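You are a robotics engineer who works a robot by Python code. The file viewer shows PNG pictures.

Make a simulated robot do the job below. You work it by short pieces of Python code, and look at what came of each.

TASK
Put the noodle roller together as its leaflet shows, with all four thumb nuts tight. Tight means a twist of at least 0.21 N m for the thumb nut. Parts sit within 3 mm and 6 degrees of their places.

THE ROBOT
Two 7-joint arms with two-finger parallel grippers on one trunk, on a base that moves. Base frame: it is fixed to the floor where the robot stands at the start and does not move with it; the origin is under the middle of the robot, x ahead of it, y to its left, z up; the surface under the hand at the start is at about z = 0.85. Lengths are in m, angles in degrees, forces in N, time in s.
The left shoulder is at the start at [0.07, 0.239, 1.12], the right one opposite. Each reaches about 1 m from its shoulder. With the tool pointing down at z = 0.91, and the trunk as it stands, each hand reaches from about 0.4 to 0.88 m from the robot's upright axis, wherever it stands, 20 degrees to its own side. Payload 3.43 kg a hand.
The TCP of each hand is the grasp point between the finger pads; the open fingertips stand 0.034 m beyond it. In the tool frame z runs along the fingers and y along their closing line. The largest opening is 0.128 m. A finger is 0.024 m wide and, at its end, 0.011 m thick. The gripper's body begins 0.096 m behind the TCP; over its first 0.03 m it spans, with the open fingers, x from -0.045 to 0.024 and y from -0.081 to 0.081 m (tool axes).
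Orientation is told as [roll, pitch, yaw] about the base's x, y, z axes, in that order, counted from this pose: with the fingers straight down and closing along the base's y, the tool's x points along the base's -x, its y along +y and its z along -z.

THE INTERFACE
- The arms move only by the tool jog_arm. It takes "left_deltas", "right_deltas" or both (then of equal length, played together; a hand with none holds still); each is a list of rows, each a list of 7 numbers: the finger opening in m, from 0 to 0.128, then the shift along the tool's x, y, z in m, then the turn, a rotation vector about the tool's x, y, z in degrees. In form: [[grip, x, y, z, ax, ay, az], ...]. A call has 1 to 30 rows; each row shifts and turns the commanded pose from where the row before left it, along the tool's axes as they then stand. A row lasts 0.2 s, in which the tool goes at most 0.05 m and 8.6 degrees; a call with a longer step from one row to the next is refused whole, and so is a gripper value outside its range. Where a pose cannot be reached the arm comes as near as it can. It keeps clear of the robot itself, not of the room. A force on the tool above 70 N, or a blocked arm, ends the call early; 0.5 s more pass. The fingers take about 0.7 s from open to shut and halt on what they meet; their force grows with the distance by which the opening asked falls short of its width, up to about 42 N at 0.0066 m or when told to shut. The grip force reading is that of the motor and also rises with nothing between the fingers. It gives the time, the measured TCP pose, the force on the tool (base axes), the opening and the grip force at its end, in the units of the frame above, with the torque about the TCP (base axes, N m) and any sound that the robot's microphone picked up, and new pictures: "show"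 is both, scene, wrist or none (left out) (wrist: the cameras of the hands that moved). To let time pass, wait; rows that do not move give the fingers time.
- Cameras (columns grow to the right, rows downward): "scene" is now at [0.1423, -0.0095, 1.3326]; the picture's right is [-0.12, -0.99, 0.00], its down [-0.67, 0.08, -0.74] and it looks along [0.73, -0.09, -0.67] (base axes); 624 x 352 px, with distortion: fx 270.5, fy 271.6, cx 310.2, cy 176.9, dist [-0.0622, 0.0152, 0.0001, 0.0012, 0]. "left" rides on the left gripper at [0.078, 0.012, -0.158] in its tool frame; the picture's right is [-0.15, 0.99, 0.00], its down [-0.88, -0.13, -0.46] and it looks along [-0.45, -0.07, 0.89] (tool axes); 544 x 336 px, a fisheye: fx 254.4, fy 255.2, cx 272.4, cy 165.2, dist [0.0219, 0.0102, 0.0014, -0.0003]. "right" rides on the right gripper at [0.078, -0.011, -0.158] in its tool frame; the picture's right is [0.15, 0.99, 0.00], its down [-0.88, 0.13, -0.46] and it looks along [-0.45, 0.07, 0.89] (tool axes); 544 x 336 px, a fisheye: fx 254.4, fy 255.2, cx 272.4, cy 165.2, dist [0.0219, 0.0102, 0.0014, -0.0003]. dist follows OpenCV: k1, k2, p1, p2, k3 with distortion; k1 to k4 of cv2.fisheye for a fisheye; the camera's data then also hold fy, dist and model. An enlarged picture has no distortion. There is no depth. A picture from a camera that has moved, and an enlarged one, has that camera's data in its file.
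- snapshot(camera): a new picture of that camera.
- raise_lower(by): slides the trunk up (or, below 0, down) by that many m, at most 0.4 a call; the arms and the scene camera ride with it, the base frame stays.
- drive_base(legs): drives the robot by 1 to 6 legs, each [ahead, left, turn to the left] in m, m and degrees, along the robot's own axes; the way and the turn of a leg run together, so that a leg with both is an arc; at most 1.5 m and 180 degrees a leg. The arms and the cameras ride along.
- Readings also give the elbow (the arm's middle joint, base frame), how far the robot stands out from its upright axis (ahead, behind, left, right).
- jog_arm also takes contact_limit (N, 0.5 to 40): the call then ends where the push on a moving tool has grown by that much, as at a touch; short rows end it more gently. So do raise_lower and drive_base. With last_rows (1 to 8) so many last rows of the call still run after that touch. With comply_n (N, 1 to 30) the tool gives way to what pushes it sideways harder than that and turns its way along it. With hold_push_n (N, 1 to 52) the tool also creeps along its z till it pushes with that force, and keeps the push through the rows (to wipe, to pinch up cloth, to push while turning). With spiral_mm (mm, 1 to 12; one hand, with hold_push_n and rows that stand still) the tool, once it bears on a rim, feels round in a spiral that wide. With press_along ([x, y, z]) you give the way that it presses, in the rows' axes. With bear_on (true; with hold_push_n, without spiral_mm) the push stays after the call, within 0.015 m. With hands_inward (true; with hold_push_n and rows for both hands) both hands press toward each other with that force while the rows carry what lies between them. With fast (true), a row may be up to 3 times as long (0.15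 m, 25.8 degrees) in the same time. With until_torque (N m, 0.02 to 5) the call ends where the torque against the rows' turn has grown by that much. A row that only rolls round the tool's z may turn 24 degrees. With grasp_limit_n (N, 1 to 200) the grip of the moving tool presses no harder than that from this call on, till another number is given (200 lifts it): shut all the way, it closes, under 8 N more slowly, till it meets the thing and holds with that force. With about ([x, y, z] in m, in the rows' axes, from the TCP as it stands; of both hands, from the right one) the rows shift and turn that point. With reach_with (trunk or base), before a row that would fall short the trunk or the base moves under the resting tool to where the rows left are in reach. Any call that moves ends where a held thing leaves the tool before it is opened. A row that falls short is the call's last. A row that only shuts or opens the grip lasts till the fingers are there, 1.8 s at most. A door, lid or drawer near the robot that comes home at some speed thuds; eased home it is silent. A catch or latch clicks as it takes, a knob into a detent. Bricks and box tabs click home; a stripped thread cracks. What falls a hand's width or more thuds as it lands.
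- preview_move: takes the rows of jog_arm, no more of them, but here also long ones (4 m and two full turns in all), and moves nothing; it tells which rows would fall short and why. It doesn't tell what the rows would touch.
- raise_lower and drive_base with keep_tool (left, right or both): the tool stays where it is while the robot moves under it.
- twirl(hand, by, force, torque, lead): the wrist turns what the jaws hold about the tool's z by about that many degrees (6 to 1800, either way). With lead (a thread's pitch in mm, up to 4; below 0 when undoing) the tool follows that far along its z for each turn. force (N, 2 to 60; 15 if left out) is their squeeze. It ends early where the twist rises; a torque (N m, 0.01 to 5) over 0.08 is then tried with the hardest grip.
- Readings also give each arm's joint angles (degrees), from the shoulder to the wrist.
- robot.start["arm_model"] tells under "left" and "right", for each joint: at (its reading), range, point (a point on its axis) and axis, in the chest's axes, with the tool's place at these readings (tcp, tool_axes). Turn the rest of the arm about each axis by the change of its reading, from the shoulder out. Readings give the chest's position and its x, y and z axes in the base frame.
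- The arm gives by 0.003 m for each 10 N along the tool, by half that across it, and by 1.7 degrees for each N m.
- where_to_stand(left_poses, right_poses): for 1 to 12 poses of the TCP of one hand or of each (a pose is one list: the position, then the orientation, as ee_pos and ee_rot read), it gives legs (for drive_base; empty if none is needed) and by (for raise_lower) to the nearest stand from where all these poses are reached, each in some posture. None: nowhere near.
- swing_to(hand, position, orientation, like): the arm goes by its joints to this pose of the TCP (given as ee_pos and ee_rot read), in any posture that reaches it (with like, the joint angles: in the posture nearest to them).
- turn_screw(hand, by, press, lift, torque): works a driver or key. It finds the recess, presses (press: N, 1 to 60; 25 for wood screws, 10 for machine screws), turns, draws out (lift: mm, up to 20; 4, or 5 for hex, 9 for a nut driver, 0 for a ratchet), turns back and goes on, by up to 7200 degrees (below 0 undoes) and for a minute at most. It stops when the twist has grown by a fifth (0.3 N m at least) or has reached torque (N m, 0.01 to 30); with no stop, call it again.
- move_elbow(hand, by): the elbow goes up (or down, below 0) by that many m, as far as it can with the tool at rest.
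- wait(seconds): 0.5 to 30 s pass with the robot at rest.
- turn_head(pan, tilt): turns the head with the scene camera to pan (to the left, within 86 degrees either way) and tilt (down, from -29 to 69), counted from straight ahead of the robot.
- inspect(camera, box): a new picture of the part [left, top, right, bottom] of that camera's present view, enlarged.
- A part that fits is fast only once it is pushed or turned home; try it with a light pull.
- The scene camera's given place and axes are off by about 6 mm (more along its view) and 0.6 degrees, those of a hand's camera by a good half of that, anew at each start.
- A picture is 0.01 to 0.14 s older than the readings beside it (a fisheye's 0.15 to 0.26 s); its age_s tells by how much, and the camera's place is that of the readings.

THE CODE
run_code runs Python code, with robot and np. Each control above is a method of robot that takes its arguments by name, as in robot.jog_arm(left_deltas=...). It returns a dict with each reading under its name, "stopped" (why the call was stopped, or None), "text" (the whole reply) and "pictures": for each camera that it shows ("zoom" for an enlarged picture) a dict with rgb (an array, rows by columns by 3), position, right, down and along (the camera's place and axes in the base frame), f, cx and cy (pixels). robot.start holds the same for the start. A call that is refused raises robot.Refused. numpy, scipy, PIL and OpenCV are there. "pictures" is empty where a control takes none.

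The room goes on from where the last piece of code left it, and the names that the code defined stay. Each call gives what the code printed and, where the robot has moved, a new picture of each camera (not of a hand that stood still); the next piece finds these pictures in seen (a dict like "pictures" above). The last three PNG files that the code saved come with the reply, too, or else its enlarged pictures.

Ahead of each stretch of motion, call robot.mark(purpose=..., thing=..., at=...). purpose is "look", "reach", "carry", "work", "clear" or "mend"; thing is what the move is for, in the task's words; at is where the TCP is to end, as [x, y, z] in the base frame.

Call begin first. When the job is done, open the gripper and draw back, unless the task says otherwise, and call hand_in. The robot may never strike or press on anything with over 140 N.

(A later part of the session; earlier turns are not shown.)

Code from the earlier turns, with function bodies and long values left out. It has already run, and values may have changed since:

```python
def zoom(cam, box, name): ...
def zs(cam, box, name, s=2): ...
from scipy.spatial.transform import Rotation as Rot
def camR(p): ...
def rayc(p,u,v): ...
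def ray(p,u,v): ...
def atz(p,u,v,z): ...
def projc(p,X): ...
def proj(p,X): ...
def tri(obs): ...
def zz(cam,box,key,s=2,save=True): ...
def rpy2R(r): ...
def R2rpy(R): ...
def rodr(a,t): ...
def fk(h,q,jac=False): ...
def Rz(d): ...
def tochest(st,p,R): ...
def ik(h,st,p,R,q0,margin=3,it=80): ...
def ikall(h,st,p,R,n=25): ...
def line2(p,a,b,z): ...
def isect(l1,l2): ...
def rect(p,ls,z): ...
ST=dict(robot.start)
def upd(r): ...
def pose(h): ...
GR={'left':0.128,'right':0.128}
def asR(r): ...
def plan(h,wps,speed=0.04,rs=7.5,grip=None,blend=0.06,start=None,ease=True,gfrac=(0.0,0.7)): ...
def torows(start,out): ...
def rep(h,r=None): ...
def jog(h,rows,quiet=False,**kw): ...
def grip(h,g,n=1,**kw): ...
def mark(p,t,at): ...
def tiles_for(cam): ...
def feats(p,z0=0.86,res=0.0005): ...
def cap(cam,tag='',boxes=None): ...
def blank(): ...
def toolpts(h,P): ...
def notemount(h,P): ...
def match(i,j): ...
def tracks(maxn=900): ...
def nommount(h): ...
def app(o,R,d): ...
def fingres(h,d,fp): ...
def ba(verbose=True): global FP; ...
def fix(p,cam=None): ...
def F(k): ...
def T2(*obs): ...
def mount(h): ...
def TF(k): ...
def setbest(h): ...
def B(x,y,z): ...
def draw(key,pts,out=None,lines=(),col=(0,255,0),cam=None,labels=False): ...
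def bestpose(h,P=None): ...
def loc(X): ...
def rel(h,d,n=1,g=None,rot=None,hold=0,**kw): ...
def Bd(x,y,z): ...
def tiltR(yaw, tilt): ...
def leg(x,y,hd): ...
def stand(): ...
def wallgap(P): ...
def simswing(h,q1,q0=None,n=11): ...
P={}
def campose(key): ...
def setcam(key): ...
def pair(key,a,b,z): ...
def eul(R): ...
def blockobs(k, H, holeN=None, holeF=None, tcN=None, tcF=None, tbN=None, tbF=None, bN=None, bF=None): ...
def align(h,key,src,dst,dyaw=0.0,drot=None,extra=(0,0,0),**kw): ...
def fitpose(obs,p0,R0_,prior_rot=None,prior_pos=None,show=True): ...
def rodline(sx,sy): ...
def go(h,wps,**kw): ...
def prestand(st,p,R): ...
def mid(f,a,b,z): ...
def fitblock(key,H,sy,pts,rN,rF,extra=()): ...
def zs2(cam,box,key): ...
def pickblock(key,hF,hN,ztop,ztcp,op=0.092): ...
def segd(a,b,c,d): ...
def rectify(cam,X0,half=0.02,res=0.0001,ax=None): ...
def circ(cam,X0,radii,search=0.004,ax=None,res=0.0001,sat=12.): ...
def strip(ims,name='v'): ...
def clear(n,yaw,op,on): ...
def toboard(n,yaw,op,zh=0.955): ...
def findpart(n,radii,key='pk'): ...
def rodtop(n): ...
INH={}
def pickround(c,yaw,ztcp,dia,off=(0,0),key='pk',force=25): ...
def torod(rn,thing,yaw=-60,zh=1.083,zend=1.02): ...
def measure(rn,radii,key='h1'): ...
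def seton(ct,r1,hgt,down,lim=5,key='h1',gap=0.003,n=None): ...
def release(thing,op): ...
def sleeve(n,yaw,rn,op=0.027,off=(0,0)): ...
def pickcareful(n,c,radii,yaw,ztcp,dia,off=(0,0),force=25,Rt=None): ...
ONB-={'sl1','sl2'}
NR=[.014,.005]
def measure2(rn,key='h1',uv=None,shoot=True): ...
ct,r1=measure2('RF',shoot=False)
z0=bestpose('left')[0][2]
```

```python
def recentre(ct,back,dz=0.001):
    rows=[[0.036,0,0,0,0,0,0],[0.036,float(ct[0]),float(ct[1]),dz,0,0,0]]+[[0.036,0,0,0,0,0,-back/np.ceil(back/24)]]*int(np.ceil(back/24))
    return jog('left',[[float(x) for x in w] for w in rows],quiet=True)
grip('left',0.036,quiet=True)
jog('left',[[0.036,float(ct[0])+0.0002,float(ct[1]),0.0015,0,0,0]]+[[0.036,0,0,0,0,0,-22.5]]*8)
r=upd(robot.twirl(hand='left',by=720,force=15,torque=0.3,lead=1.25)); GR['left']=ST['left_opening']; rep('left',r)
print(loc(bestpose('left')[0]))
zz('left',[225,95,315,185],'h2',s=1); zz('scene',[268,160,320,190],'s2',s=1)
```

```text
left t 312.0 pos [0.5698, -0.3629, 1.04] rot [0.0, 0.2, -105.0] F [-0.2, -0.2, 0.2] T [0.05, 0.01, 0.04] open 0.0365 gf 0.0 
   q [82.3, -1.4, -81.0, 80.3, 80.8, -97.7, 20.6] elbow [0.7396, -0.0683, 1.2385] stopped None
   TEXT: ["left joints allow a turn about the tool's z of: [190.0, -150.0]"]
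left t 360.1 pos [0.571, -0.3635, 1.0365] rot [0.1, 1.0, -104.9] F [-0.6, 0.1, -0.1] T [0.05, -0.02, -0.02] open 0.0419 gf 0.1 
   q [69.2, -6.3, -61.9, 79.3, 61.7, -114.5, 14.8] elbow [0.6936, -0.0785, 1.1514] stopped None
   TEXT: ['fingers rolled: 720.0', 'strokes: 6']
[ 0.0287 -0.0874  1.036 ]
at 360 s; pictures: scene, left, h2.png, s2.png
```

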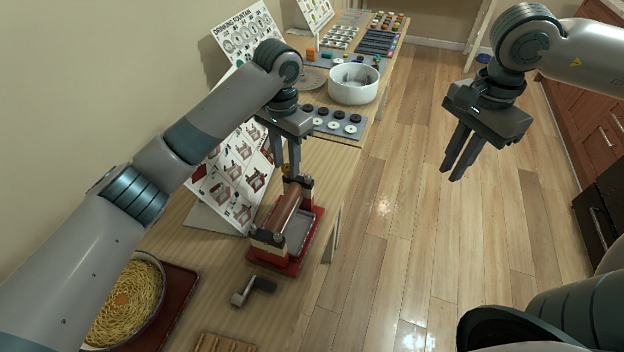

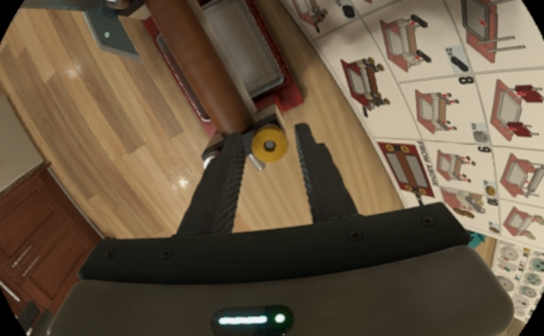

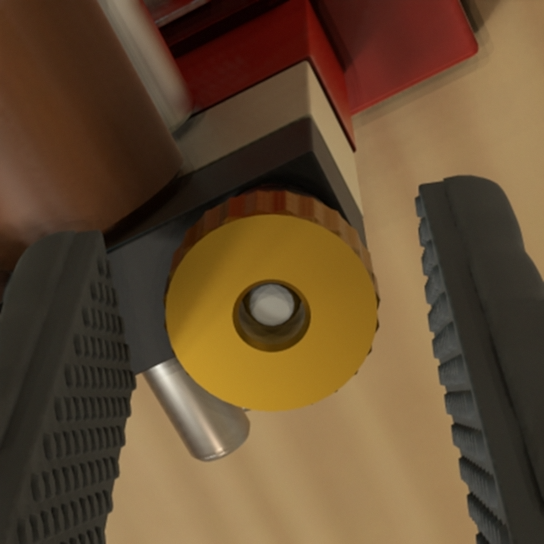

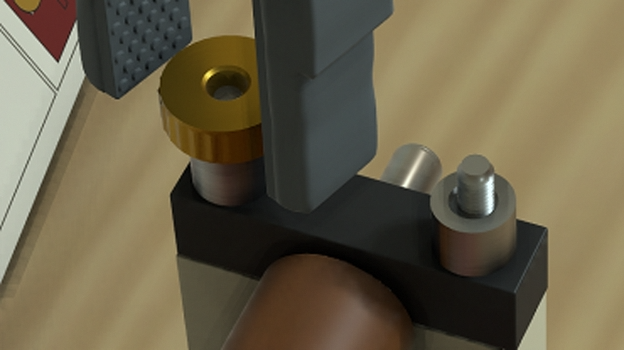

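```python
r=upd(robot.move_elbow(hand='left',by=0.14)); rep('left',r)
def nutoff(key='h2',zt=None):
    zz('left',[225,95,315,185],key,s=1,save=False); p,R=bestpose('left')
    zt=INH['z'] if zt is None else zt
    ct,s1,i1=circ(TF(key),[0,0,zt],NR,search=0.004); print('nut in tool',(ct*1e3).round(2),round(s1,2),'tool',loc(p),R2rpy(R).round(2)); return ct,i1
ct,i1=nutoff(); strip([i1])
```

```text
left t 361.6 pos [0.5709, -0.363, 1.0366] rot [0.2, 1.0, -104.9] F [0.2, -0.6, -0.6] T [-0.01, 0.02, -0.03] open 0.0419 gf 0.0 
   q [90.1, -1.5, -93.0, 79.4, 90.8, -87.9, 21.3] elbow [0.7419, -0.0713, 1.2944] stopped None
nut in tool [ 0.2 -0.1 23.2] 3.17 tool [ 0.0286 -0.0869  1.0361] [   0.2     1.04 -104.85]
at 362 s; pictures: scene, v.png
```

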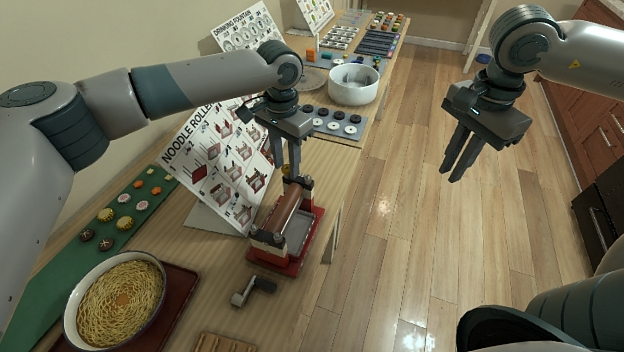

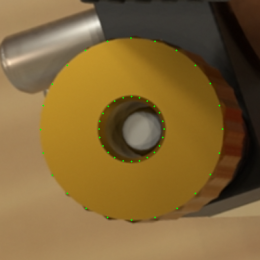

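```python
def windback(ct=None,dz=0.0,q7=160,op=0.036):
    p,R=setbest('left'); back=q7-ST['left_joint angles'][6]; n=int(np.ceil(back/23))
    c=np.array([0,0,INH['z']]) if ct is None else np.array(ct); Rv=rpy2R([0,0,R2rpy(R)[2]])
    w=np.degrees(Rot.from_matrix(R.T@Rv).as_rotvec()); 
    if np.linalg.norm(w)<0.3: w=w*0; Rv=R
    d=R.T@(R@c-Rv@[0,0,c[2]])+[0,0,dz]
    rows=([[op,0,0,0,0,0,0]] if GR['left']<0.03 else [])+[[op,*d,*w]]+[[op,0,0,0,0,0,-back/n]]*n
    if GR['left']<0.03: grip('left',op,quiet=True); rows=rows[1:]
    return jog('left',[[float(x) for x in r_] for r_ in rows],quiet=True)
def stroke(total=320,force=10,lim=0.1,step=20):
    grip('left',0.016,grasp_limit_n=force,quiet=True); n=int(np.ceil(total/step)); q0=ST['left_joint angles'][6]
    r=jog('left',[[0.016,0,0,0.00125*total/n/360,0,0,total/n]]*n,until_torque=lim)
    print('turned',round(q0-ST['left_joint angles'][6]),'z',bestpose('left')[0][2].round(4)); return r
windback(ct)
r=stroke()
zz('scene',[268,160,320,190],'s2',s=1)
```

```text
left t 368.7 pos [0.5706, -0.3628, 1.0351] rot [0.1, 0.0, 73.5] F [-0.8, 1.0, 0.6] T [-0.05, 0.03, 0.03] open 0.0271 gf 10.8 
   q [90.3, -0.8, -92.7, 80.5, 90.7, -87.1, -160.1] elbow [0.7457, -0.0703, 1.2872] stopped None
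   TEXT: ["left joints allow a turn about the tool's z of: [10.0, -330.0]"]
turned 320 z 1.0352
at 369 s; pictures: scene, left, s2.png
```

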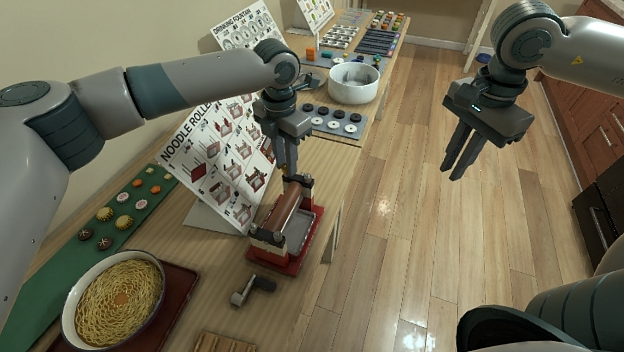

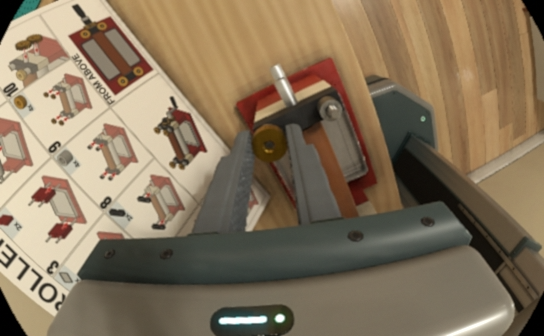

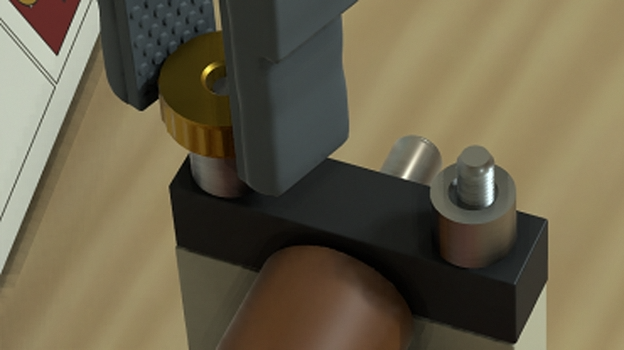

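```python
def rundown(maxn=4):
    for i in range(maxn):
        windback()
        r=stroke()
        if r['stopped']: return r
r=rundown(3)
zz('scene',[268,160,320,190],'s2',s=1); zz('left',[225,95,315,185],'h2',s=1)
```

```text
left t 375.9 pos [0.5707, -0.3624, 1.0339] rot [0.0, -0.1, -73.9] F [-1.4, -0.6, 0.4] T [-0.05, -0.01, -0.09] open 0.0272 gf 9.0 
   q [90.1, -0.8, -92.9, 80.5, 90.5, -86.9, 52.7] elbow [0.7433, -0.0682, 1.2888] stopped stopped in row 7 (left hand): the torque grew by the amount asked; the commanded pose is now the measured one
   TEXT: ["left joints allow a turn about the tool's z of: [220.0, -120.0]", 'stopped in row 7 (left hand): the torque grew by the amount asked; the commanded pose is now the measured one']
turned 108 z 1.0335
at 376 s; pictures: scene, left, s2.png, h2.png
```

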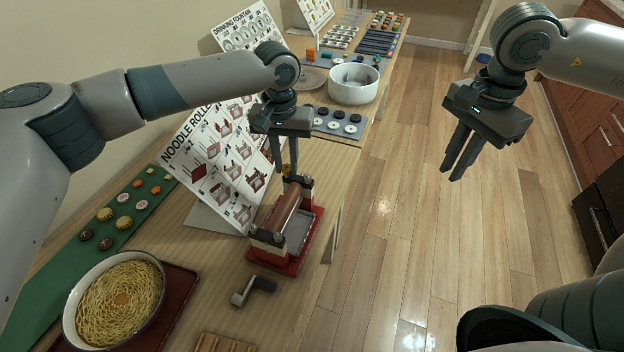

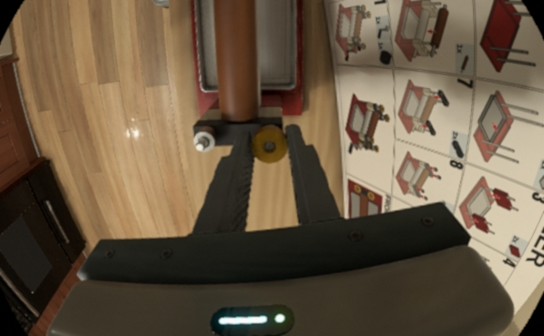

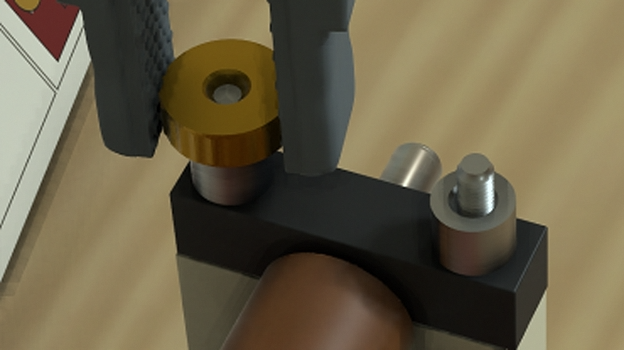

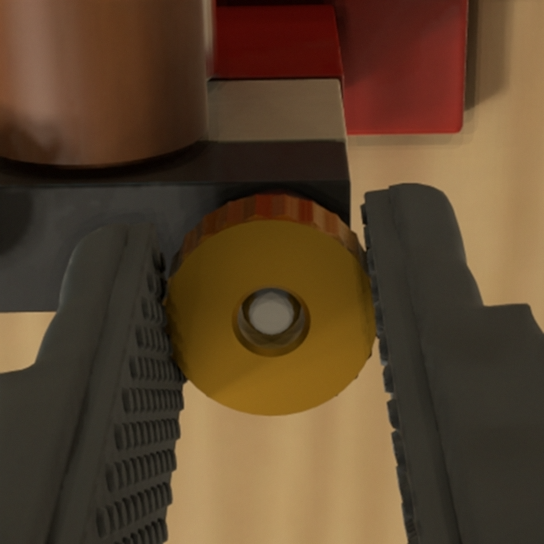

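```python
grip('left',0.016,grasp_limit_n=200,n=1,quiet=True); print(ST['left_gripper_force'],ST['left_ft_torque'])
q0=ST['left_joint angles'][6]
for i in range(10):
    r=jog('left',[[0.016,0,0,0,0,0,1.5]]*2+[[0.016,0,0,0,0,0,0]]*2,quiet=True,until_torque=0.3)
    print(round(q0-ST['left_joint angles'][6],1),ST['left_ft_torque'],ST['left_force'],r['stopped'],[l for l in r['text'].split('\n') if 'sound' in l or 'heard' in l or 'mean' in l])
    if abs(ST['left_ft_torque'][2])>0.27 or r['stopped']: break
```

```text
39.3 [-0.03, -0.05, 0.02]
3.3 [-0.01, 0.05, 0.09] [-1.8, 0.9, -1.1] None ['left_mean force: [-1.87, 0.47, 0.36]', 'right_mean force: [0.34, 0.04, 0.0]']
5.8 [-0.02, -0.07, 0.18] [-0.7, -2.4, -0.8] None ['left_mean force: [-0.82, -1.53, 0.44]', 'right_mean force: [0.53, 0.2, -0.17]']
8.8 [-0.02, 0.01, 0.19] [-2.0, 1.0, 0.1] None ['left_mean force: [-1.67, -0.24, 0.05]', 'right_mean force: [-0.12, 0.26, 0.01]']
11.8 [0.01, 0.07, 0.18] [-1.5, 1.5, -0.6] None ['left_mean force: [-1.8, 1.12, 0.07]', 'right_mean force: [-0.01, -0.13, 0.22]']
14.8 [0.07, -0.02, 0.22] [-3.1, 0.8, 0.3] None ['left_mean force: [-2.35, 0.38, -0.25]', 'right_mean force: [0.47, 0.16, -0.36]']
17.9 [-0.02, -0.01, 0.28] [-1.7, 1.6, -1.3] None ['left_mean force: [-2.32, 0.39, 0.16]', 'right_mean force: [-0.28, -0.19, -0.03]']
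at 383 s; pictures: scene, left
```

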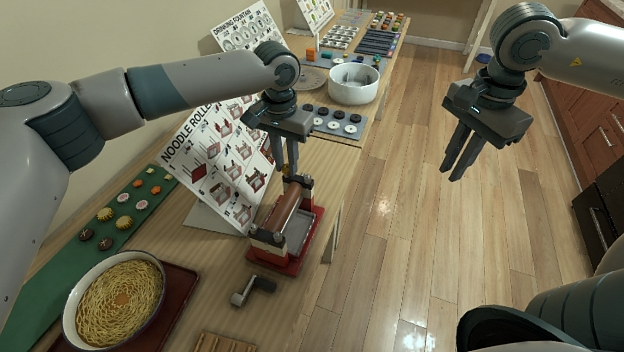

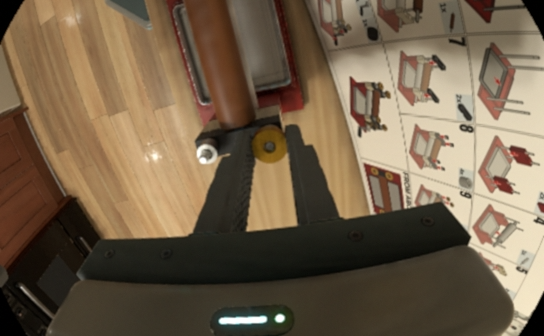

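```python
r=jog('left',[[0.016,0,0,0,0,0,2]]*3+[[0.016,0,0,0,0,0,0]]*2,quiet=True)
T=[ST['left_ft_torque'][2]]
for i in range(2):
    r=upd(robot.wait(seconds=0.5)); T.append(ST['left_ft_torque'][2])
print(round(q0-ST['left_joint angles'][6],1),T,np.mean(T)); print(r['text'])
```

```text
23.9 [0.34, 0.19, 0.24] 0.25666666666666665
clock: 384.6
left_ee_pos: [0.5705, -0.3636, 1.0332]
left_ee_rot: [-0.2, 0.3, -96.9]
left_force: [-2.9, 1.3, 0.3]
left_mean force: [-2.7, 0.98, 0.29]
left_ft_torque: [-0.01, -0.02, 0.24]
left_opening: 0.0261
left_gripper_force: 39.4
left_joint angles: [90.2, -0.9, -93.1, 80.0, 90.8, -86.8, 29.3]
left_elbow: [0.7416, -0.0685, 1.2895]
right_ee_pos: [0.2195, -0.4201, 1.1194]
right_ee_rot: [0.0, 0.1, -131.4]
right_force: [-0.5, 0.7, 0.5]
right_mean force: [-0.24, -0.23, -0.07]
right_ft_torque: [-0.02, 0.03, -0.02]
right_opening: 0.0162
right_gripper_force: 0.1
right_joint angles: [98.3, 83.7, -85.3, 135.6, -80.3, 98.2, -41.1]
right_elbow: [-0.1162, -0.4286, 1.3037]
trunk travel left (down, up): [-0.77, 0.17]
robot x, y, heading: [0.2512, 0.1467, -45.2]
stands out: [0.652, 0.299, 0.299, 0.739]
chest position: [0.2513, 0.1386, 1.29]
chest axes: [[0.704, -0.7102, -0.0032], [0.7102, 0.704, 0.0024], [0.0005, -0.004, 1.0]]
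head pan, tilt: [-19.9, 48.1]
at 385 s; pictures: scene, left
```

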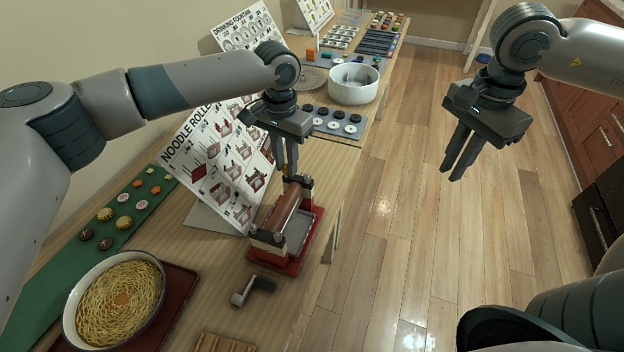

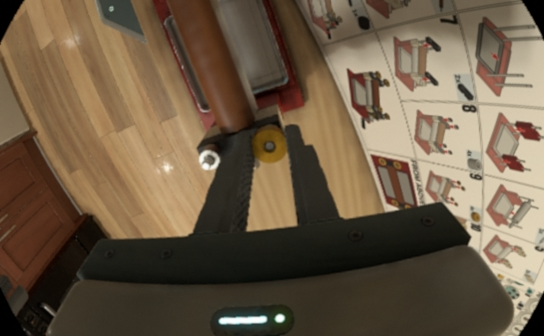

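```python
for i in range(2):
    r=jog('left',[[0.016,0,0,0,0,0,2.5]]*2+[[0.016,0,0,0,0,0,0]]*2,quiet=True)
    print(round(q0-ST['left_joint angles'][6],1),ST['left_ft_torque'],[l for l in r['text'].split('\n') if not l.startswith(('left_','right_','clock','trunk','robot x','stands','chest','head'))])
T=[]
for i in range(2):
    r=upd(robot.wait(seconds=0.5)); T.append(ST['left_ft_torque'][2])
print(T)
```

```text
28.4 [-0.06, 0.02, 0.4] ["left joints allow a turn about the tool's z of: [190.0, -150.0]"]
33.2 [-0.05, 0.03, 0.46] ["left joints allow a turn about the tool's z of: [190.0, -150.0]"]
[0.44, 0.19]
at 387 s; pictures: scene, left
```

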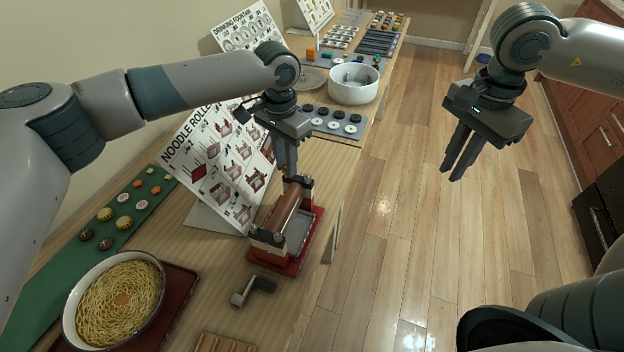

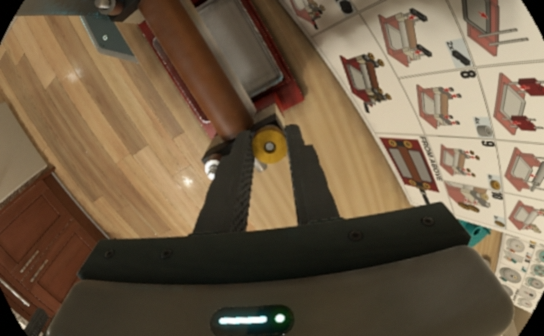

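```python
print([l for l in ST['text'].split('\n') if not l.startswith(('left_','right_','clock','trunk','robot x','stands','chest','head'))])
ONB-={'nut3'}; print(clear('nut1',-15,.037,ONB),clear('nut2',0,.037,ONB))
def fetchnut(n,yaw,rn,pyaw,off=(0,0)):
    toboard(n,yaw,0.037)
    c,sc,im=findpart(n,NR); assert sc>1.9 and np.linalg.norm(c-P[n])<0.005
    pickcareful(n,c,NR,yaw,0.897,0.028,force=30,off=off)
    torod(rn,'thumb nut',yaw=pyaw,zh=1.105,zend=1.04)
    return measure2(rn)
release('thumb nut',0.037)
ct,r1=fetchnut('nut1',-15,'RN',25)
```

```text
[]
((np.float64(0.03132215350431938), 'nut2'), np.float64(0.04563551274145483)) ((np.float64(0.025518971765899547), 'peg4'), np.float64(0.05143346562573248))
left t 394.8 pos [0.9326, 0.6535, 0.9484] rot [-0.4, 0.0, -15.0] F [0.0, 0.3, 0.2] T [0.01, -0.05, 0.01] open 0.0373 gf 0.1 
   q [95.0, 121.4, -107.6, 83.9, 89.2, -76.5, -6.8] elbow [0.6058, 0.6693, 1.2671] stopped None
   TEXT: ["left joints allow a turn about the tool's z of: [160.0, -180.0]"]
nut1 found [0.9351 0.6542 0.8738] shift mm [1.1 0.6 0. ] score 2.11
nut1 found [0.9348 0.6551 0.8738] shift mm [0.8 1.5 0. ] score 1.94
corr [ 0.0008  0.0022 -0.018 ]
left t 398.2 pos [0.9351, 0.655, 0.8954] rot [-0.1, 0.0, -15.0] F [0.8, -0.3, 0.2] T [0.02, -0.06, 0.01] open 0.027 gf 28.4 
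   q [98.0, 119.6, -116.5, 80.8, 89.2, -70.1, -7.5] elbow [0.613, 0.6634, 1.2462] stopped None
   TEXT: ["left joints allow a turn about the tool's z of: [160.0, -180.0]"]
top at tool z 0.022032663802891483 offset [-0.0004  0.      0.022 ]
left t 405.5 pos [0.5152, -0.367, 1.1029] rot [0.2, -0.1, 25.0] F [0.1, 0.2, -0.8] T [0.02, -0.02, 0.0] open 0.0265 gf 27.8 
   q [95.1, -5.6, -88.7, 80.4, 94.8, -91.6, 156.5] elbow [0.7118, -0.0904, 1.3264] stopped None
   TEXT: ["left joints allow a turn about the tool's z of: [320.0, -30.0]"]
in hand [-0.1   0.   22.03] 1.98 sleeve [-0.0271 -0.0861  0.9985] rod [-0.0273 -0.0858  1.009 ] 1.67 tool [-0.0256 -0.0864  1.1021] [ 0.15 -0.1  25.12]
at 406 s; pictures: scene, left, pkv.png, v.png
```

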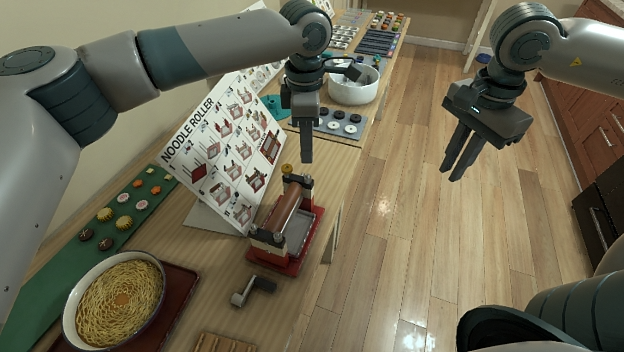

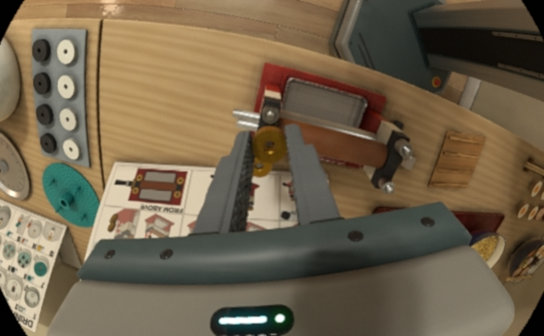

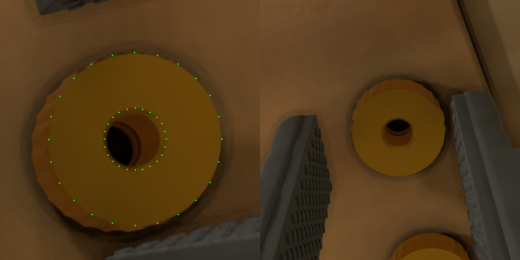

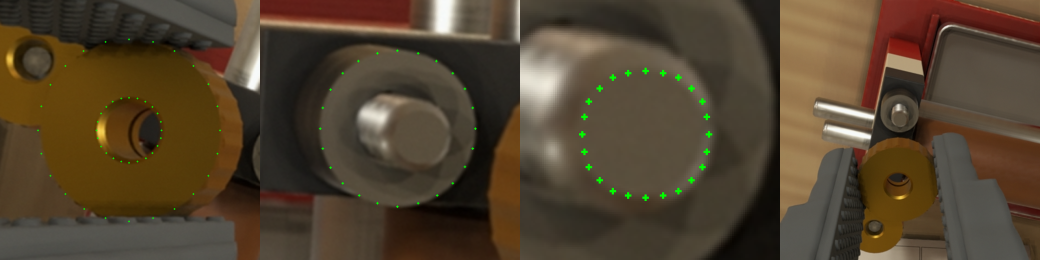

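```python
def extra(r): return [l for l in r['text'].split('\n') if not l.startswith(('left_','right_','clock','trunk','robot x','stands','chest','head','left joints allow','right joints allow'))]
def meanF(r,h='left'): return np.array(r.get(h+'_mean force',r[h+'_force']))
def startnut(rn,ct,r1):
    zb=seton(ct,r1,0.014,0.012,lim=3,gap=0.003,n=8); assert 1.0005<zb<1.006,zb
    mark('work','thumb nut',list(rodtop(rn)[:2])+[1.033])
    tot=min(320,ST['left_joint angles'][6]+160); n=int(np.ceil(tot/20))
    r=jog('left',[[GR['left'],0,0,0,0,0,tot/n]]*n,hold_push_n=4,about=[float(ct[0]),float(ct[1]),0.0],until_torque=0.15); assert not r['stopped']
    r=rel('left',[0,0,0.0027],n=3,hold=3,quiet=True); Fm=meanF(r); print('pull',Fm,loc(bestpose('left')[0])); return Fm[2]<-2.2
ok=startnut('RN',ct,r1); print(ok)
```

```text
left t 408.8 pos [0.5133, -0.3671, 1.0412] rot [0.1, -0.1, 25.0] F [-1.4, 1.0, -0.2] T [-0.03, 0.01, 0.01] open 0.0265 gf 28.0 
   q [91.0, -5.8, -92.7, 80.9, 91.3, -87.4, 157.0] elbow [0.713, -0.09, 1.2925] stopped stopped in row 7 (left hand): the force on the tool changed by as much as was asked; the commanded pose now lies on the row's line, as far along as the tool got
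   TEXT: ["left joints allow a turn about the tool's z of: [320.0, -20.0]", "stopped in row 7 (left hand): the force on the tool changed by as much as was asked; the commanded pose now lies on the row's line, as far along as the tool got"]
tool [-0.0285 -0.0868  1.0404] part bottom z 1.0044
left t 413.3 pos [0.5145, -0.3663, 1.0404] rot [-0.1, -0.3, 68.3] F [0.3, 3.4, 2.2] T [0.0, 0.08, 0.02] open 0.0266 gf 26.8 
   q [87.5, -5.8, -88.3, 81.0, 87.0, -91.6, -159.8] elbow [0.7139, -0.0911, 1.2703] stopped None
   TEXT: ["left joints allow a turn about the tool's z of: [10.0, -340.0]"]
pull [ 0.55  2.5  -3.65] [-0.0273 -0.0856  1.0397]
True
at 415 s; pictures: scene, left
```

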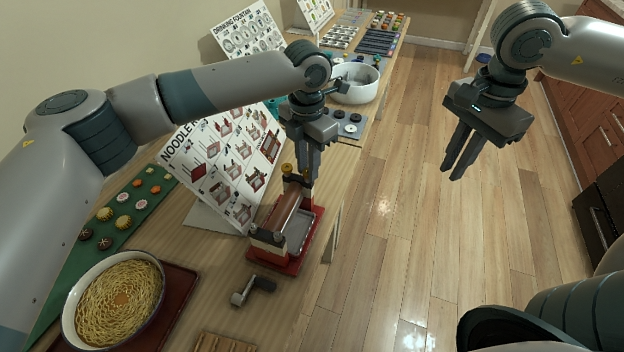

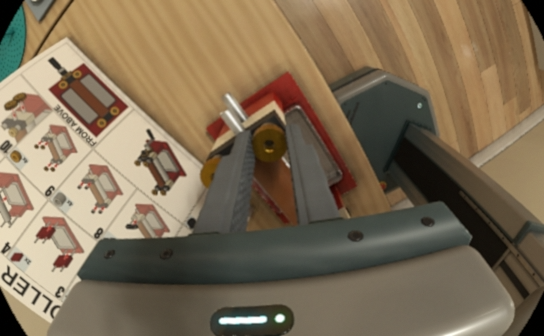

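```python
def finishnut():
    grip('left',0.036,quiet=True)
    rel_=R2rpy(pose('left')[1])
    ct,i1=nutoff(zt=INH['z']+0.0012); assert np.hypot(ct[0],ct[1])<0.003
    first=True
    for i in range(6):
        windback(ct if first else None,dz=0.0012 if first else 0); first=False
        r=stroke()
        if r['stopped']: break
        assert ST['left_elbow'][2]>1.2
    else: raise RuntimeError('no seat')
    if ST['left_joint angles'][6]<-105: windback(q7=-40)
    grip('left',0.016,grasp_limit_n=200,quiet=True); q0=ST['left_joint angles'][6]; print('base',ST['left_ft_torque'])
    r=jog('left',[[0.016,0,0,0,0,0,2.5]]*22,until_torque=0.33)
    print('tightened by',round(q0-ST['left_joint angles'][6],1),extra(r),'nut top z',round(bestpose('left')[0][2]-INH['z'],4))
    return r
r=finishnut()
zz('scene',[268,160,320,190],'s2',s=1)
```

```text
nut in tool [ 0.7  -0.7  23.23] 2.3 tool [-0.0278 -0.0857  1.0397] [-0.02 -0.36 68.07]
left t 424.3 pos [0.514, -0.3664, 1.0389] rot [-0.2, -0.3, 67.7] F [1.3, 7.8, 2.3] T [0.23, -0.03, 0.05] open 0.0269 gf 8.9 
   q [87.1, -6.0, -88.3, 80.6, 86.7, -91.7, -160.6] elbow [0.7128, -0.09, 1.2685] stopped None
   TEXT: ["left joints allow a turn about the tool's z of: [10.0, -340.0]"]
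turned 319 z 1.0391
left t 434.6 pos [0.5153, -0.3664, 1.0354] rot [0.2, 0.2, 69.2] F [2.6, 5.8, -0.8] T [0.19, -0.04, 0.06] open 0.0269 gf 9.0 
   q [86.9, -5.5, -88.4, 81.2, 86.6, -91.1, -159.0] elbow [0.7147, -0.0886, 1.2657] stopped None
   TEXT: ["left joints allow a turn about the tool's z of: [10.0, -340.0]"]
turned 318 z 1.0355
left t 445.6 pos [0.5142, -0.3665, 1.0351] rot [0.2, 0.1, 67.6] F [0.1, 5.9, 1.2] T [0.15, -0.01, 0.0] open 0.0269 gf 8.1 
   q [86.9, -5.6, -88.1, 81.0, 86.6, -91.5, -160.5] elbow [0.715, -0.0891, 1.2668] stopped None
   TEXT: ["left joints allow a turn about the tool's z of: [10.0, -340.0]"]
turned 318 z 1.0351
left t 454.4 pos [0.5147, -0.3652, 1.0345] rot [-0.1, -0.4, -173.8] F [1.1, 2.6, 0.4] T [0.25, -0.02, 0.02] open 0.0271 gf 5.3 
   q [84.9, -5.7, -86.0, 81.1, 84.3, -93.2, -42.2] elbow [0.7142, -0.0906, 1.2541] stopped stopped in row 12 (left hand): the torque grew by the amount asked; the commanded pose is now the measured one
   TEXT: ["left joints allow a turn about the tool's z of: [130.0, -220.0]", 'stopped in row 12 (left hand): the torque grew by the amount asked; the commanded pose is now the measured one']
turned 200 z 1.0343
base [0.09, -0.17, 0.03]
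left t 458.0 pos [0.5147, -0.3677, 1.0342] rot [-0.2, -0.4, 175.4] F [-0.5, 1.7, 0.0] T [-0.06, 0.02, -0.12] open 0.0264 gf 38.5 
   q [84.9, -5.7, -86.0, 80.9, 84.5, -93.3, -53.1] elbow [0.7129, -0.0896, 1.2537] stopped stopped in row 6 (left hand): the torque grew by the amount asked; the commanded pose is now the measured one
   TEXT: ["left joints allow a turn about the tool's z of: [110.0, -230.0]", 'stopped in row 6 (left hand): the torque grew by the amount asked; the commanded pose is now the measured one']
tightened by 13.1 ['stopped in row 6 (left hand): the torque grew by the amount asked; the commanded pose is now the measured one'] nut top z 1.0122
at 458 s; pictures: scene, left, s2.png
```

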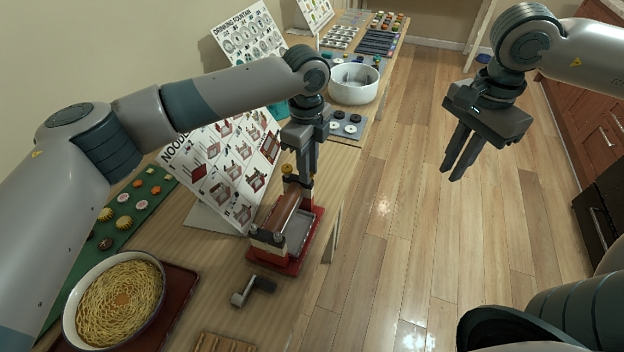

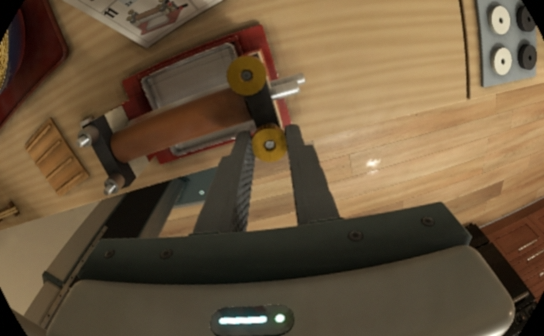

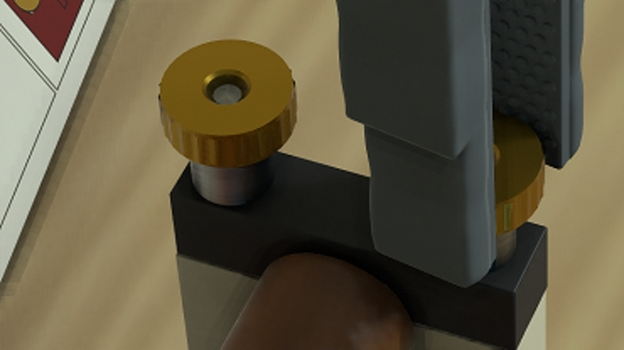

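```python
q0=ST['left_joint angles'][6]
for d in (11,4,4):
    n=int(np.ceil(d/2.5)); r=jog('left',[[0.016,0,0,0,0,0,d/n]]*n+[[0.016,0,0,0,0,0,0]]*2,quiet=True)
    print(round(q0-ST['left_joint angles'][6],1),ST['left_ft_torque'],extra(r))
    if ST['left_ft_torque'][2]>=0.3: break
```

```text
9.5 [0.07, -0.02, 0.49] []
at 460 s; pictures: scene, left
```

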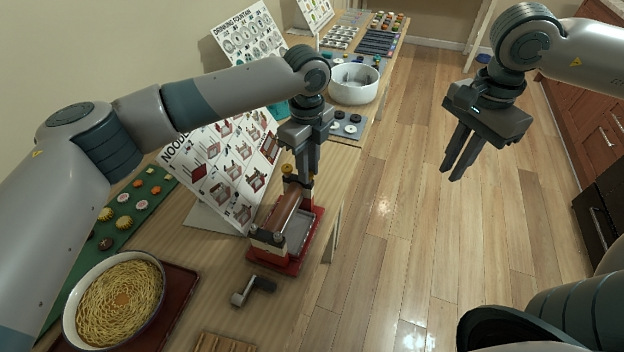

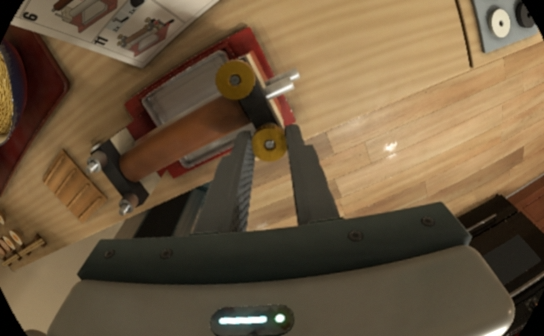

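```python
def toboard(n,yaw,op,zh=0.955,Rt=None):
    p,R=setbest('left'); c=P[n]; y0=R2rpy(R)[2]; e=ST['left_joint angles'][6]-140; y0+=360*round((e-y0)/360); yy=lambda s:[0,0,y0+(yaw-y0)*s]
    mark('reach',{'s':'sleeve','n':'thumb nut','g':'gear','c':'end cap'}[n[0]],[c[0],c[1],0.897])
    go('left',[([p[0],p[1],1.085],yy(.04)),([0.655,-0.11,1.085],yy(.28)),([0.83,0.12,1.06],yy(.55)),([c[0]-0.02,c[1]-0.06,1.0],yy(.95)),([c[0],c[1],zh],yy(1))],speed=0.048,rs=8.3,blend=0.05,grip=op,gfrac=(0.3,0.8))
release('thumb nut',0.037)
ct,r1=fetchnut('nut2',0,'LF',5)
```

```text
left t 466.9 pos [0.9864, 0.6427, 0.9504] rot [-0.2, 0.1, 0.1] F [-0.2, -1.4, 0.6] T [0.02, -0.01, 0.0] open 0.0373 gf 0.1 
   q [78.4, 111.9, -103.2, 74.8, 101.3, -68.3, 5.6] elbow [0.6708, 0.6427, 1.3085] stopped None
   TEXT: ["left joints allow a turn about the tool's z of: [170.0, -170.0]"]
nut2 found [0.9894 0.6424 0.8738] shift mm [ 1.8 -0.2  0. ] score 2.1
nut2 found [0.989  0.6441 0.8738] shift mm [1.4 1.5 0. ] score 1.96
corr [ 0.0005  0.0007 -0.0159]
left t 470.6 pos [0.9891, 0.6433, 0.8968] rot [0.0, -0.1, 0.1] F [-0.3, 0.2, 0.1] T [0.02, -0.05, 0.01] open 0.0268 gf 28.3 
   q [79.9, 108.3, -113.5, 71.6, 105.0, -59.9, 4.0] elbow [0.6893, 0.6307, 1.2942] stopped None
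   TEXT: ["left joints allow a turn about the tool's z of: [170.0, -170.0]"]
top at tool z 0.02298001241786729 offset [0.0007 0.0002 0.023 ]
left t 476.9 pos [0.5551, -0.192, 1.1031] rot [0.2, 0.1, 4.6] F [-0.5, -0.4, -0.1] T [0.02, 0.05, -0.02] open 0.0268 gf 28.1 
   q [90.6, 14.3, -81.5, 117.0, 94.4, -97.4, 152.8] elbow [0.8211, 0.0128, 1.2971] stopped None
   TEXT: ["left joints allow a turn about the tool's z of: [320.0, -20.0]"]
in hand [-0.3   0.1  22.98] 2.13 sleeve [0.0304 0.0861 0.9985] rod [0.0299 0.0864 1.009 ] 1.76 tool [0.0251 0.0853 1.1035] [0.13 0.07 4.63]
at 477 s; pictures: scene, left, pkv.png, v.png
```

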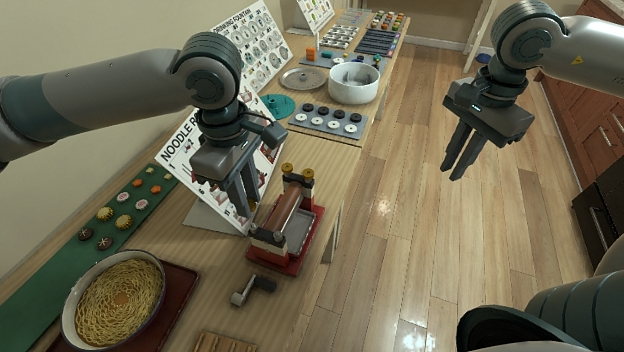

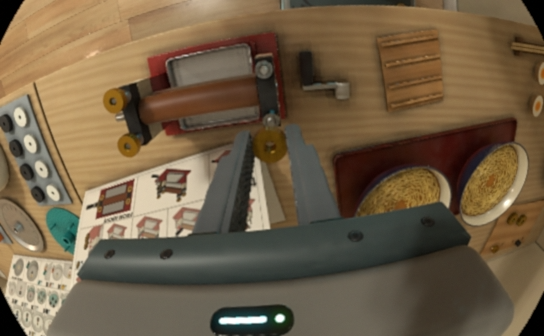

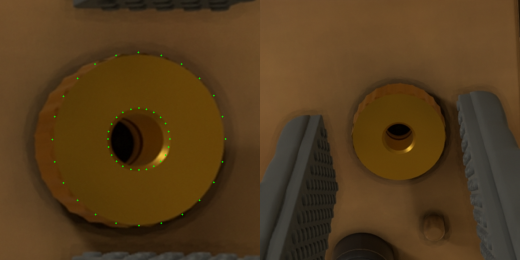

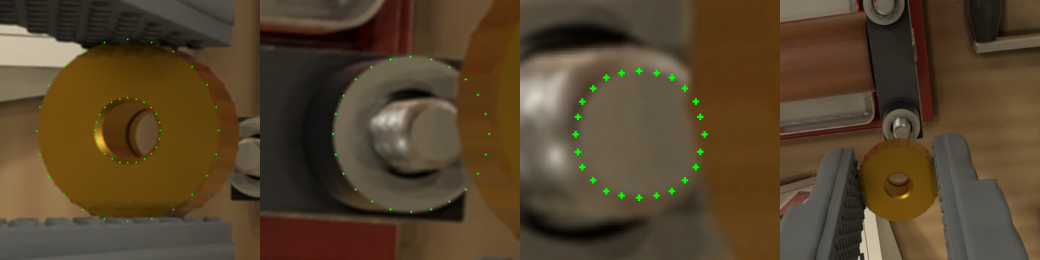

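```python
def finishnut():
    F0=np.array(ST['left_force']); p,R=pose('left')
    grip('left',0.036,quiet=True)
    ct,i1=nutoff(zt=INH['z']+0.0012); assert np.hypot(ct[0],ct[1])<0.003
    for i in range(6):
        if i: 
            Fm=np.array(ST['left_force']); Fm[2]=0; Fm=Fm if np.linalg.norm(Fm)>2.5 else Fm*0; ct=pose('left')[1].T@(Fm*0.00008); ct[2]=INH['z']
        windback(ct,dz=0.0012 if i==0 else 0)
        r=stroke()
        if r['stopped']: break
        assert ST['left_elbow'][2]>1.19
    else: raise RuntimeError('no seat')
    if ST['left_joint angles'][6]<-115: windback(q7=-70)
    grip('left',0.016,grasp_limit_n=200,quiet=True); q0=ST['left_joint angles'][6]; print('base',ST['left_ft_torque'])
    r=jog('left',[[0.016,0,0,0,0,0,2.5]]*20,until_torque=0.34)
    print('tightened by',round(q0-ST['left_joint angles'][6],1),extra(r),'nut top z',round(bestpose('left')[0][2]-INH['z'],4))
    return r
ok=startnut('LF',ct,r1); assert ok
r=finishnut()
zz('scene',[245,205,309,241],'s2',s=1)
```

```text
left t 479.7 pos [0.5603, -0.1891, 1.0481] rot [-0.1, -0.1, 4.6] F [-0.7, -0.1, 0.1] T [0.02, 0.01, 0.03] open 0.0268 gf 28.3 
   q [85.7, 15.4, -85.5, 118.1, 87.6, -94.9, 152.3] elbow [0.8245, 0.0217, 1.258] stopped stopped in row 4 (left hand): the force on the tool changed by as much as was asked; the commanded pose now lies on the row's line, as far along as the tool got
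   TEXT: ["left joints allow a turn about the tool's z of: [320.0, -20.0]", "stopped in row 4 (left hand): the force on the tool changed by as much as was asked; the commanded pose now lies on the row's line, as far along as the tool got"]
tool [0.0299 0.0879 1.0482] part bottom z 1.0112
Traceback (most recent call last):
  File "code109", line 19, in <module>
    ok=startnut('LF',ct,r1); assert ok
  File "code105", line 5, in startnut
    zb=seton(ct,r1,0.014,0.012,lim=3,gap=0.003,n=8); assert 1.0005<zb<1.006,zb
                                                            ^^^^^^^^^^^^^^^
AssertionError: 1.0112486528222429
at 480 s; pictures: scene, left
```

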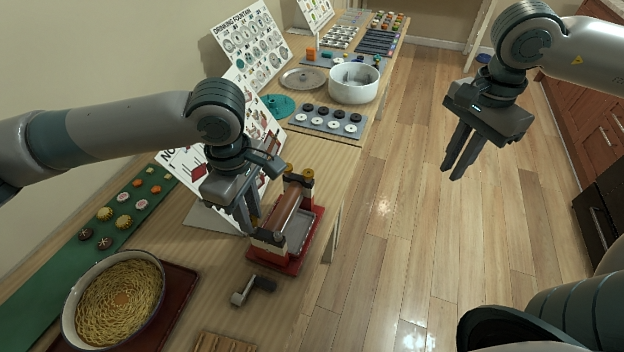

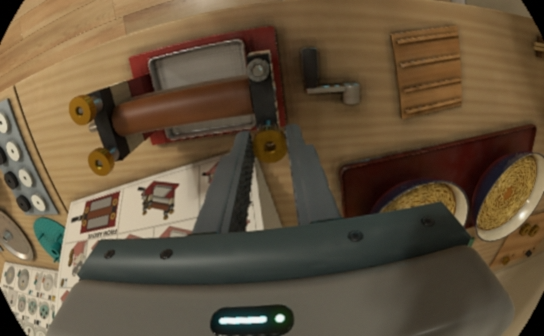

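```python
zz('left',[215,50,335,175],'h2'); p,R=setcam('h2')
ct2,s1,i1=circ(TF('h2'),[0,0,INH['z']],NR,search=0.004)
sl,s3,i3=circ(F('h2'),rodtop('LN')-[0,0,.0105],[.009],search=0.004)
rn_,s2,i2=circ(F('h2'),sl+[0,0,.0105],[.00295],search=0.001,sat=4.)
print(ct2,'nut bottom',loc(p+R@(ct2+[0,0,.014])),'LN sleeve',loc(sl),'LN rod',loc(rn_),R2rpy(R))
strip([i1,i3,i2])
```

```text
[-0.0003  0.0001  0.023 ] nut bottom [0.0302 0.0878 1.0114] LN sleeve [-0.0265  0.0854  0.9985] LN rod [-0.0268  0.0859  1.009 ] [-0.1716 -0.1543  4.5421]
at 480 s; pictures: h2.png, v.png
```

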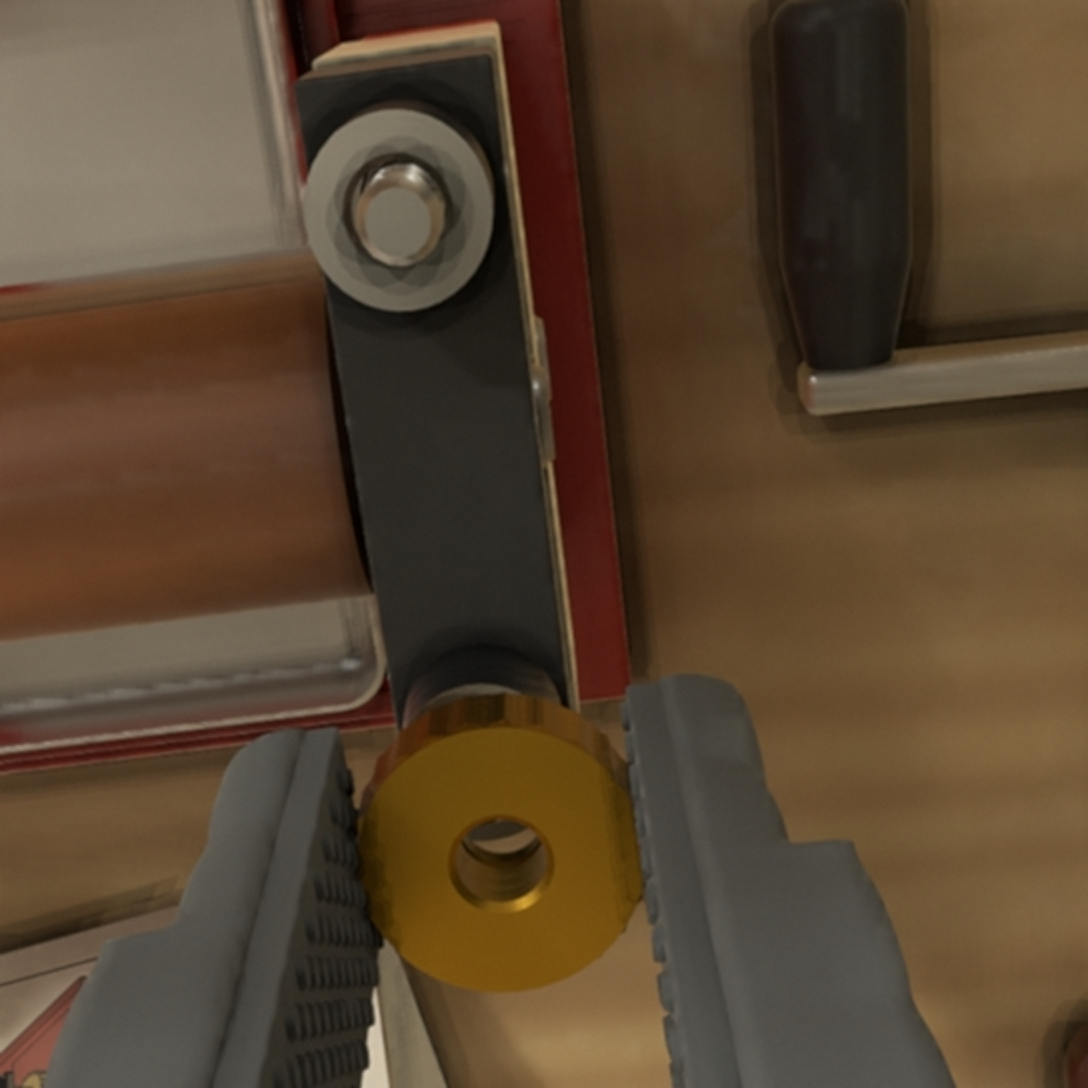

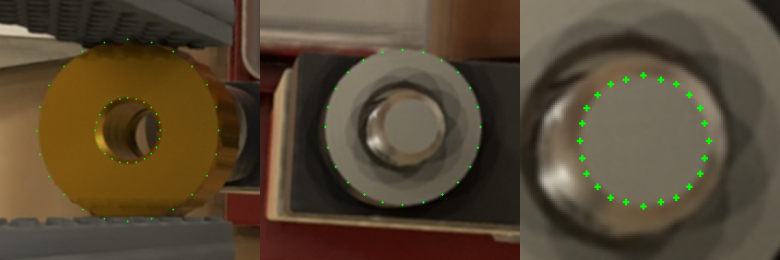

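```python
mark('mend','thumb nut',list(rodtop('LF')[:2])+[1.04])
p,R=pose('left'); g=GR['left']
rows=[[g]+list(R.T@Bd(-0.0008,-0.0018,0.0003))+[0,0,0]]+[[g]+list(R.T@np.array([0,0,-0.0015]))+[0,0,0]]*8
r=jog('left',[[float(x) for x in w] for w in rows],contact_limit=3)
zb=bestpose('left')[0][2]-ct[2]-.014; print(zb); assert 1.0005<zb<1.0065
def thread(rn,ct):
    mark('work','thumb nut',list(rodtop(rn)[:2])+[1.033])
    tot=min(320,ST['left_joint angles'][6]+160); n=int(np.ceil(tot/20))
    r=jog('left',[[GR['left'],0,0,0,0,0,tot/n]]*n,hold_push_n=4,about=[float(ct[0]),float(ct[1]),0.0],until_torque=0.15); assert not r['stopped']
    r=rel('left',[0,0,0.0027],n=3,hold=3,quiet=True); Fm=meanF(r); print('pull',Fm,loc(bestpose('left')[0])); return Fm[2]<-2.2
assert thread('LF',ct)
r=finishnut()
zz('scene',[245,205,309,241],'s2',s=1)
```

```text
left t 481.7 pos [0.5589, -0.1925, 1.0424] rot [-0.1, -0.1, 4.6] F [-2.3, 0.6, -0.2] T [0.03, 0.09, 0.02] open 0.0268 gf 27.5 
   q [85.2, 15.1, -85.9, 117.7, 86.8, -94.6, 152.1] elbow [0.8208, 0.0213, 1.2534] stopped stopped in row 7 (left hand): the force on the tool changed by as much as was asked; the commanded pose now lies on the row's line, as far along as the tool got
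   TEXT: ["left joints allow a turn about the tool's z of: [320.0, -20.0]", "stopped in row 7 (left hand): the force on the tool changed by as much as was asked; the commanded pose now lies on the row's line, as far along as the tool got"]
1.0055779943011014
left t 486.2 pos [0.5592, -0.1925, 1.0405] rot [-0.3, 0.2, 52.5] F [-0.8, -2.5, 3.0] T [-0.08, 0.0, 0.04] open 0.0269 gf 27.6 
   q [87.6, 15.3, -88.8, 117.8, 87.7, -91.5, -159.8] elbow [0.8263, 0.0217, 1.2682] stopped None
   TEXT: ["left joints allow a turn about the tool's z of: [10.0, -330.0]"]
pull [-0.21 -2.85 -2.09] [0.0286 0.0844 1.0401]
Traceback (most recent call last):
  File "code111", line 12, in <module>
    assert thread('LF',ct)
           ~~~~~~^^^^^^^^^
AssertionError
at 488 s; pictures: scene, left
```

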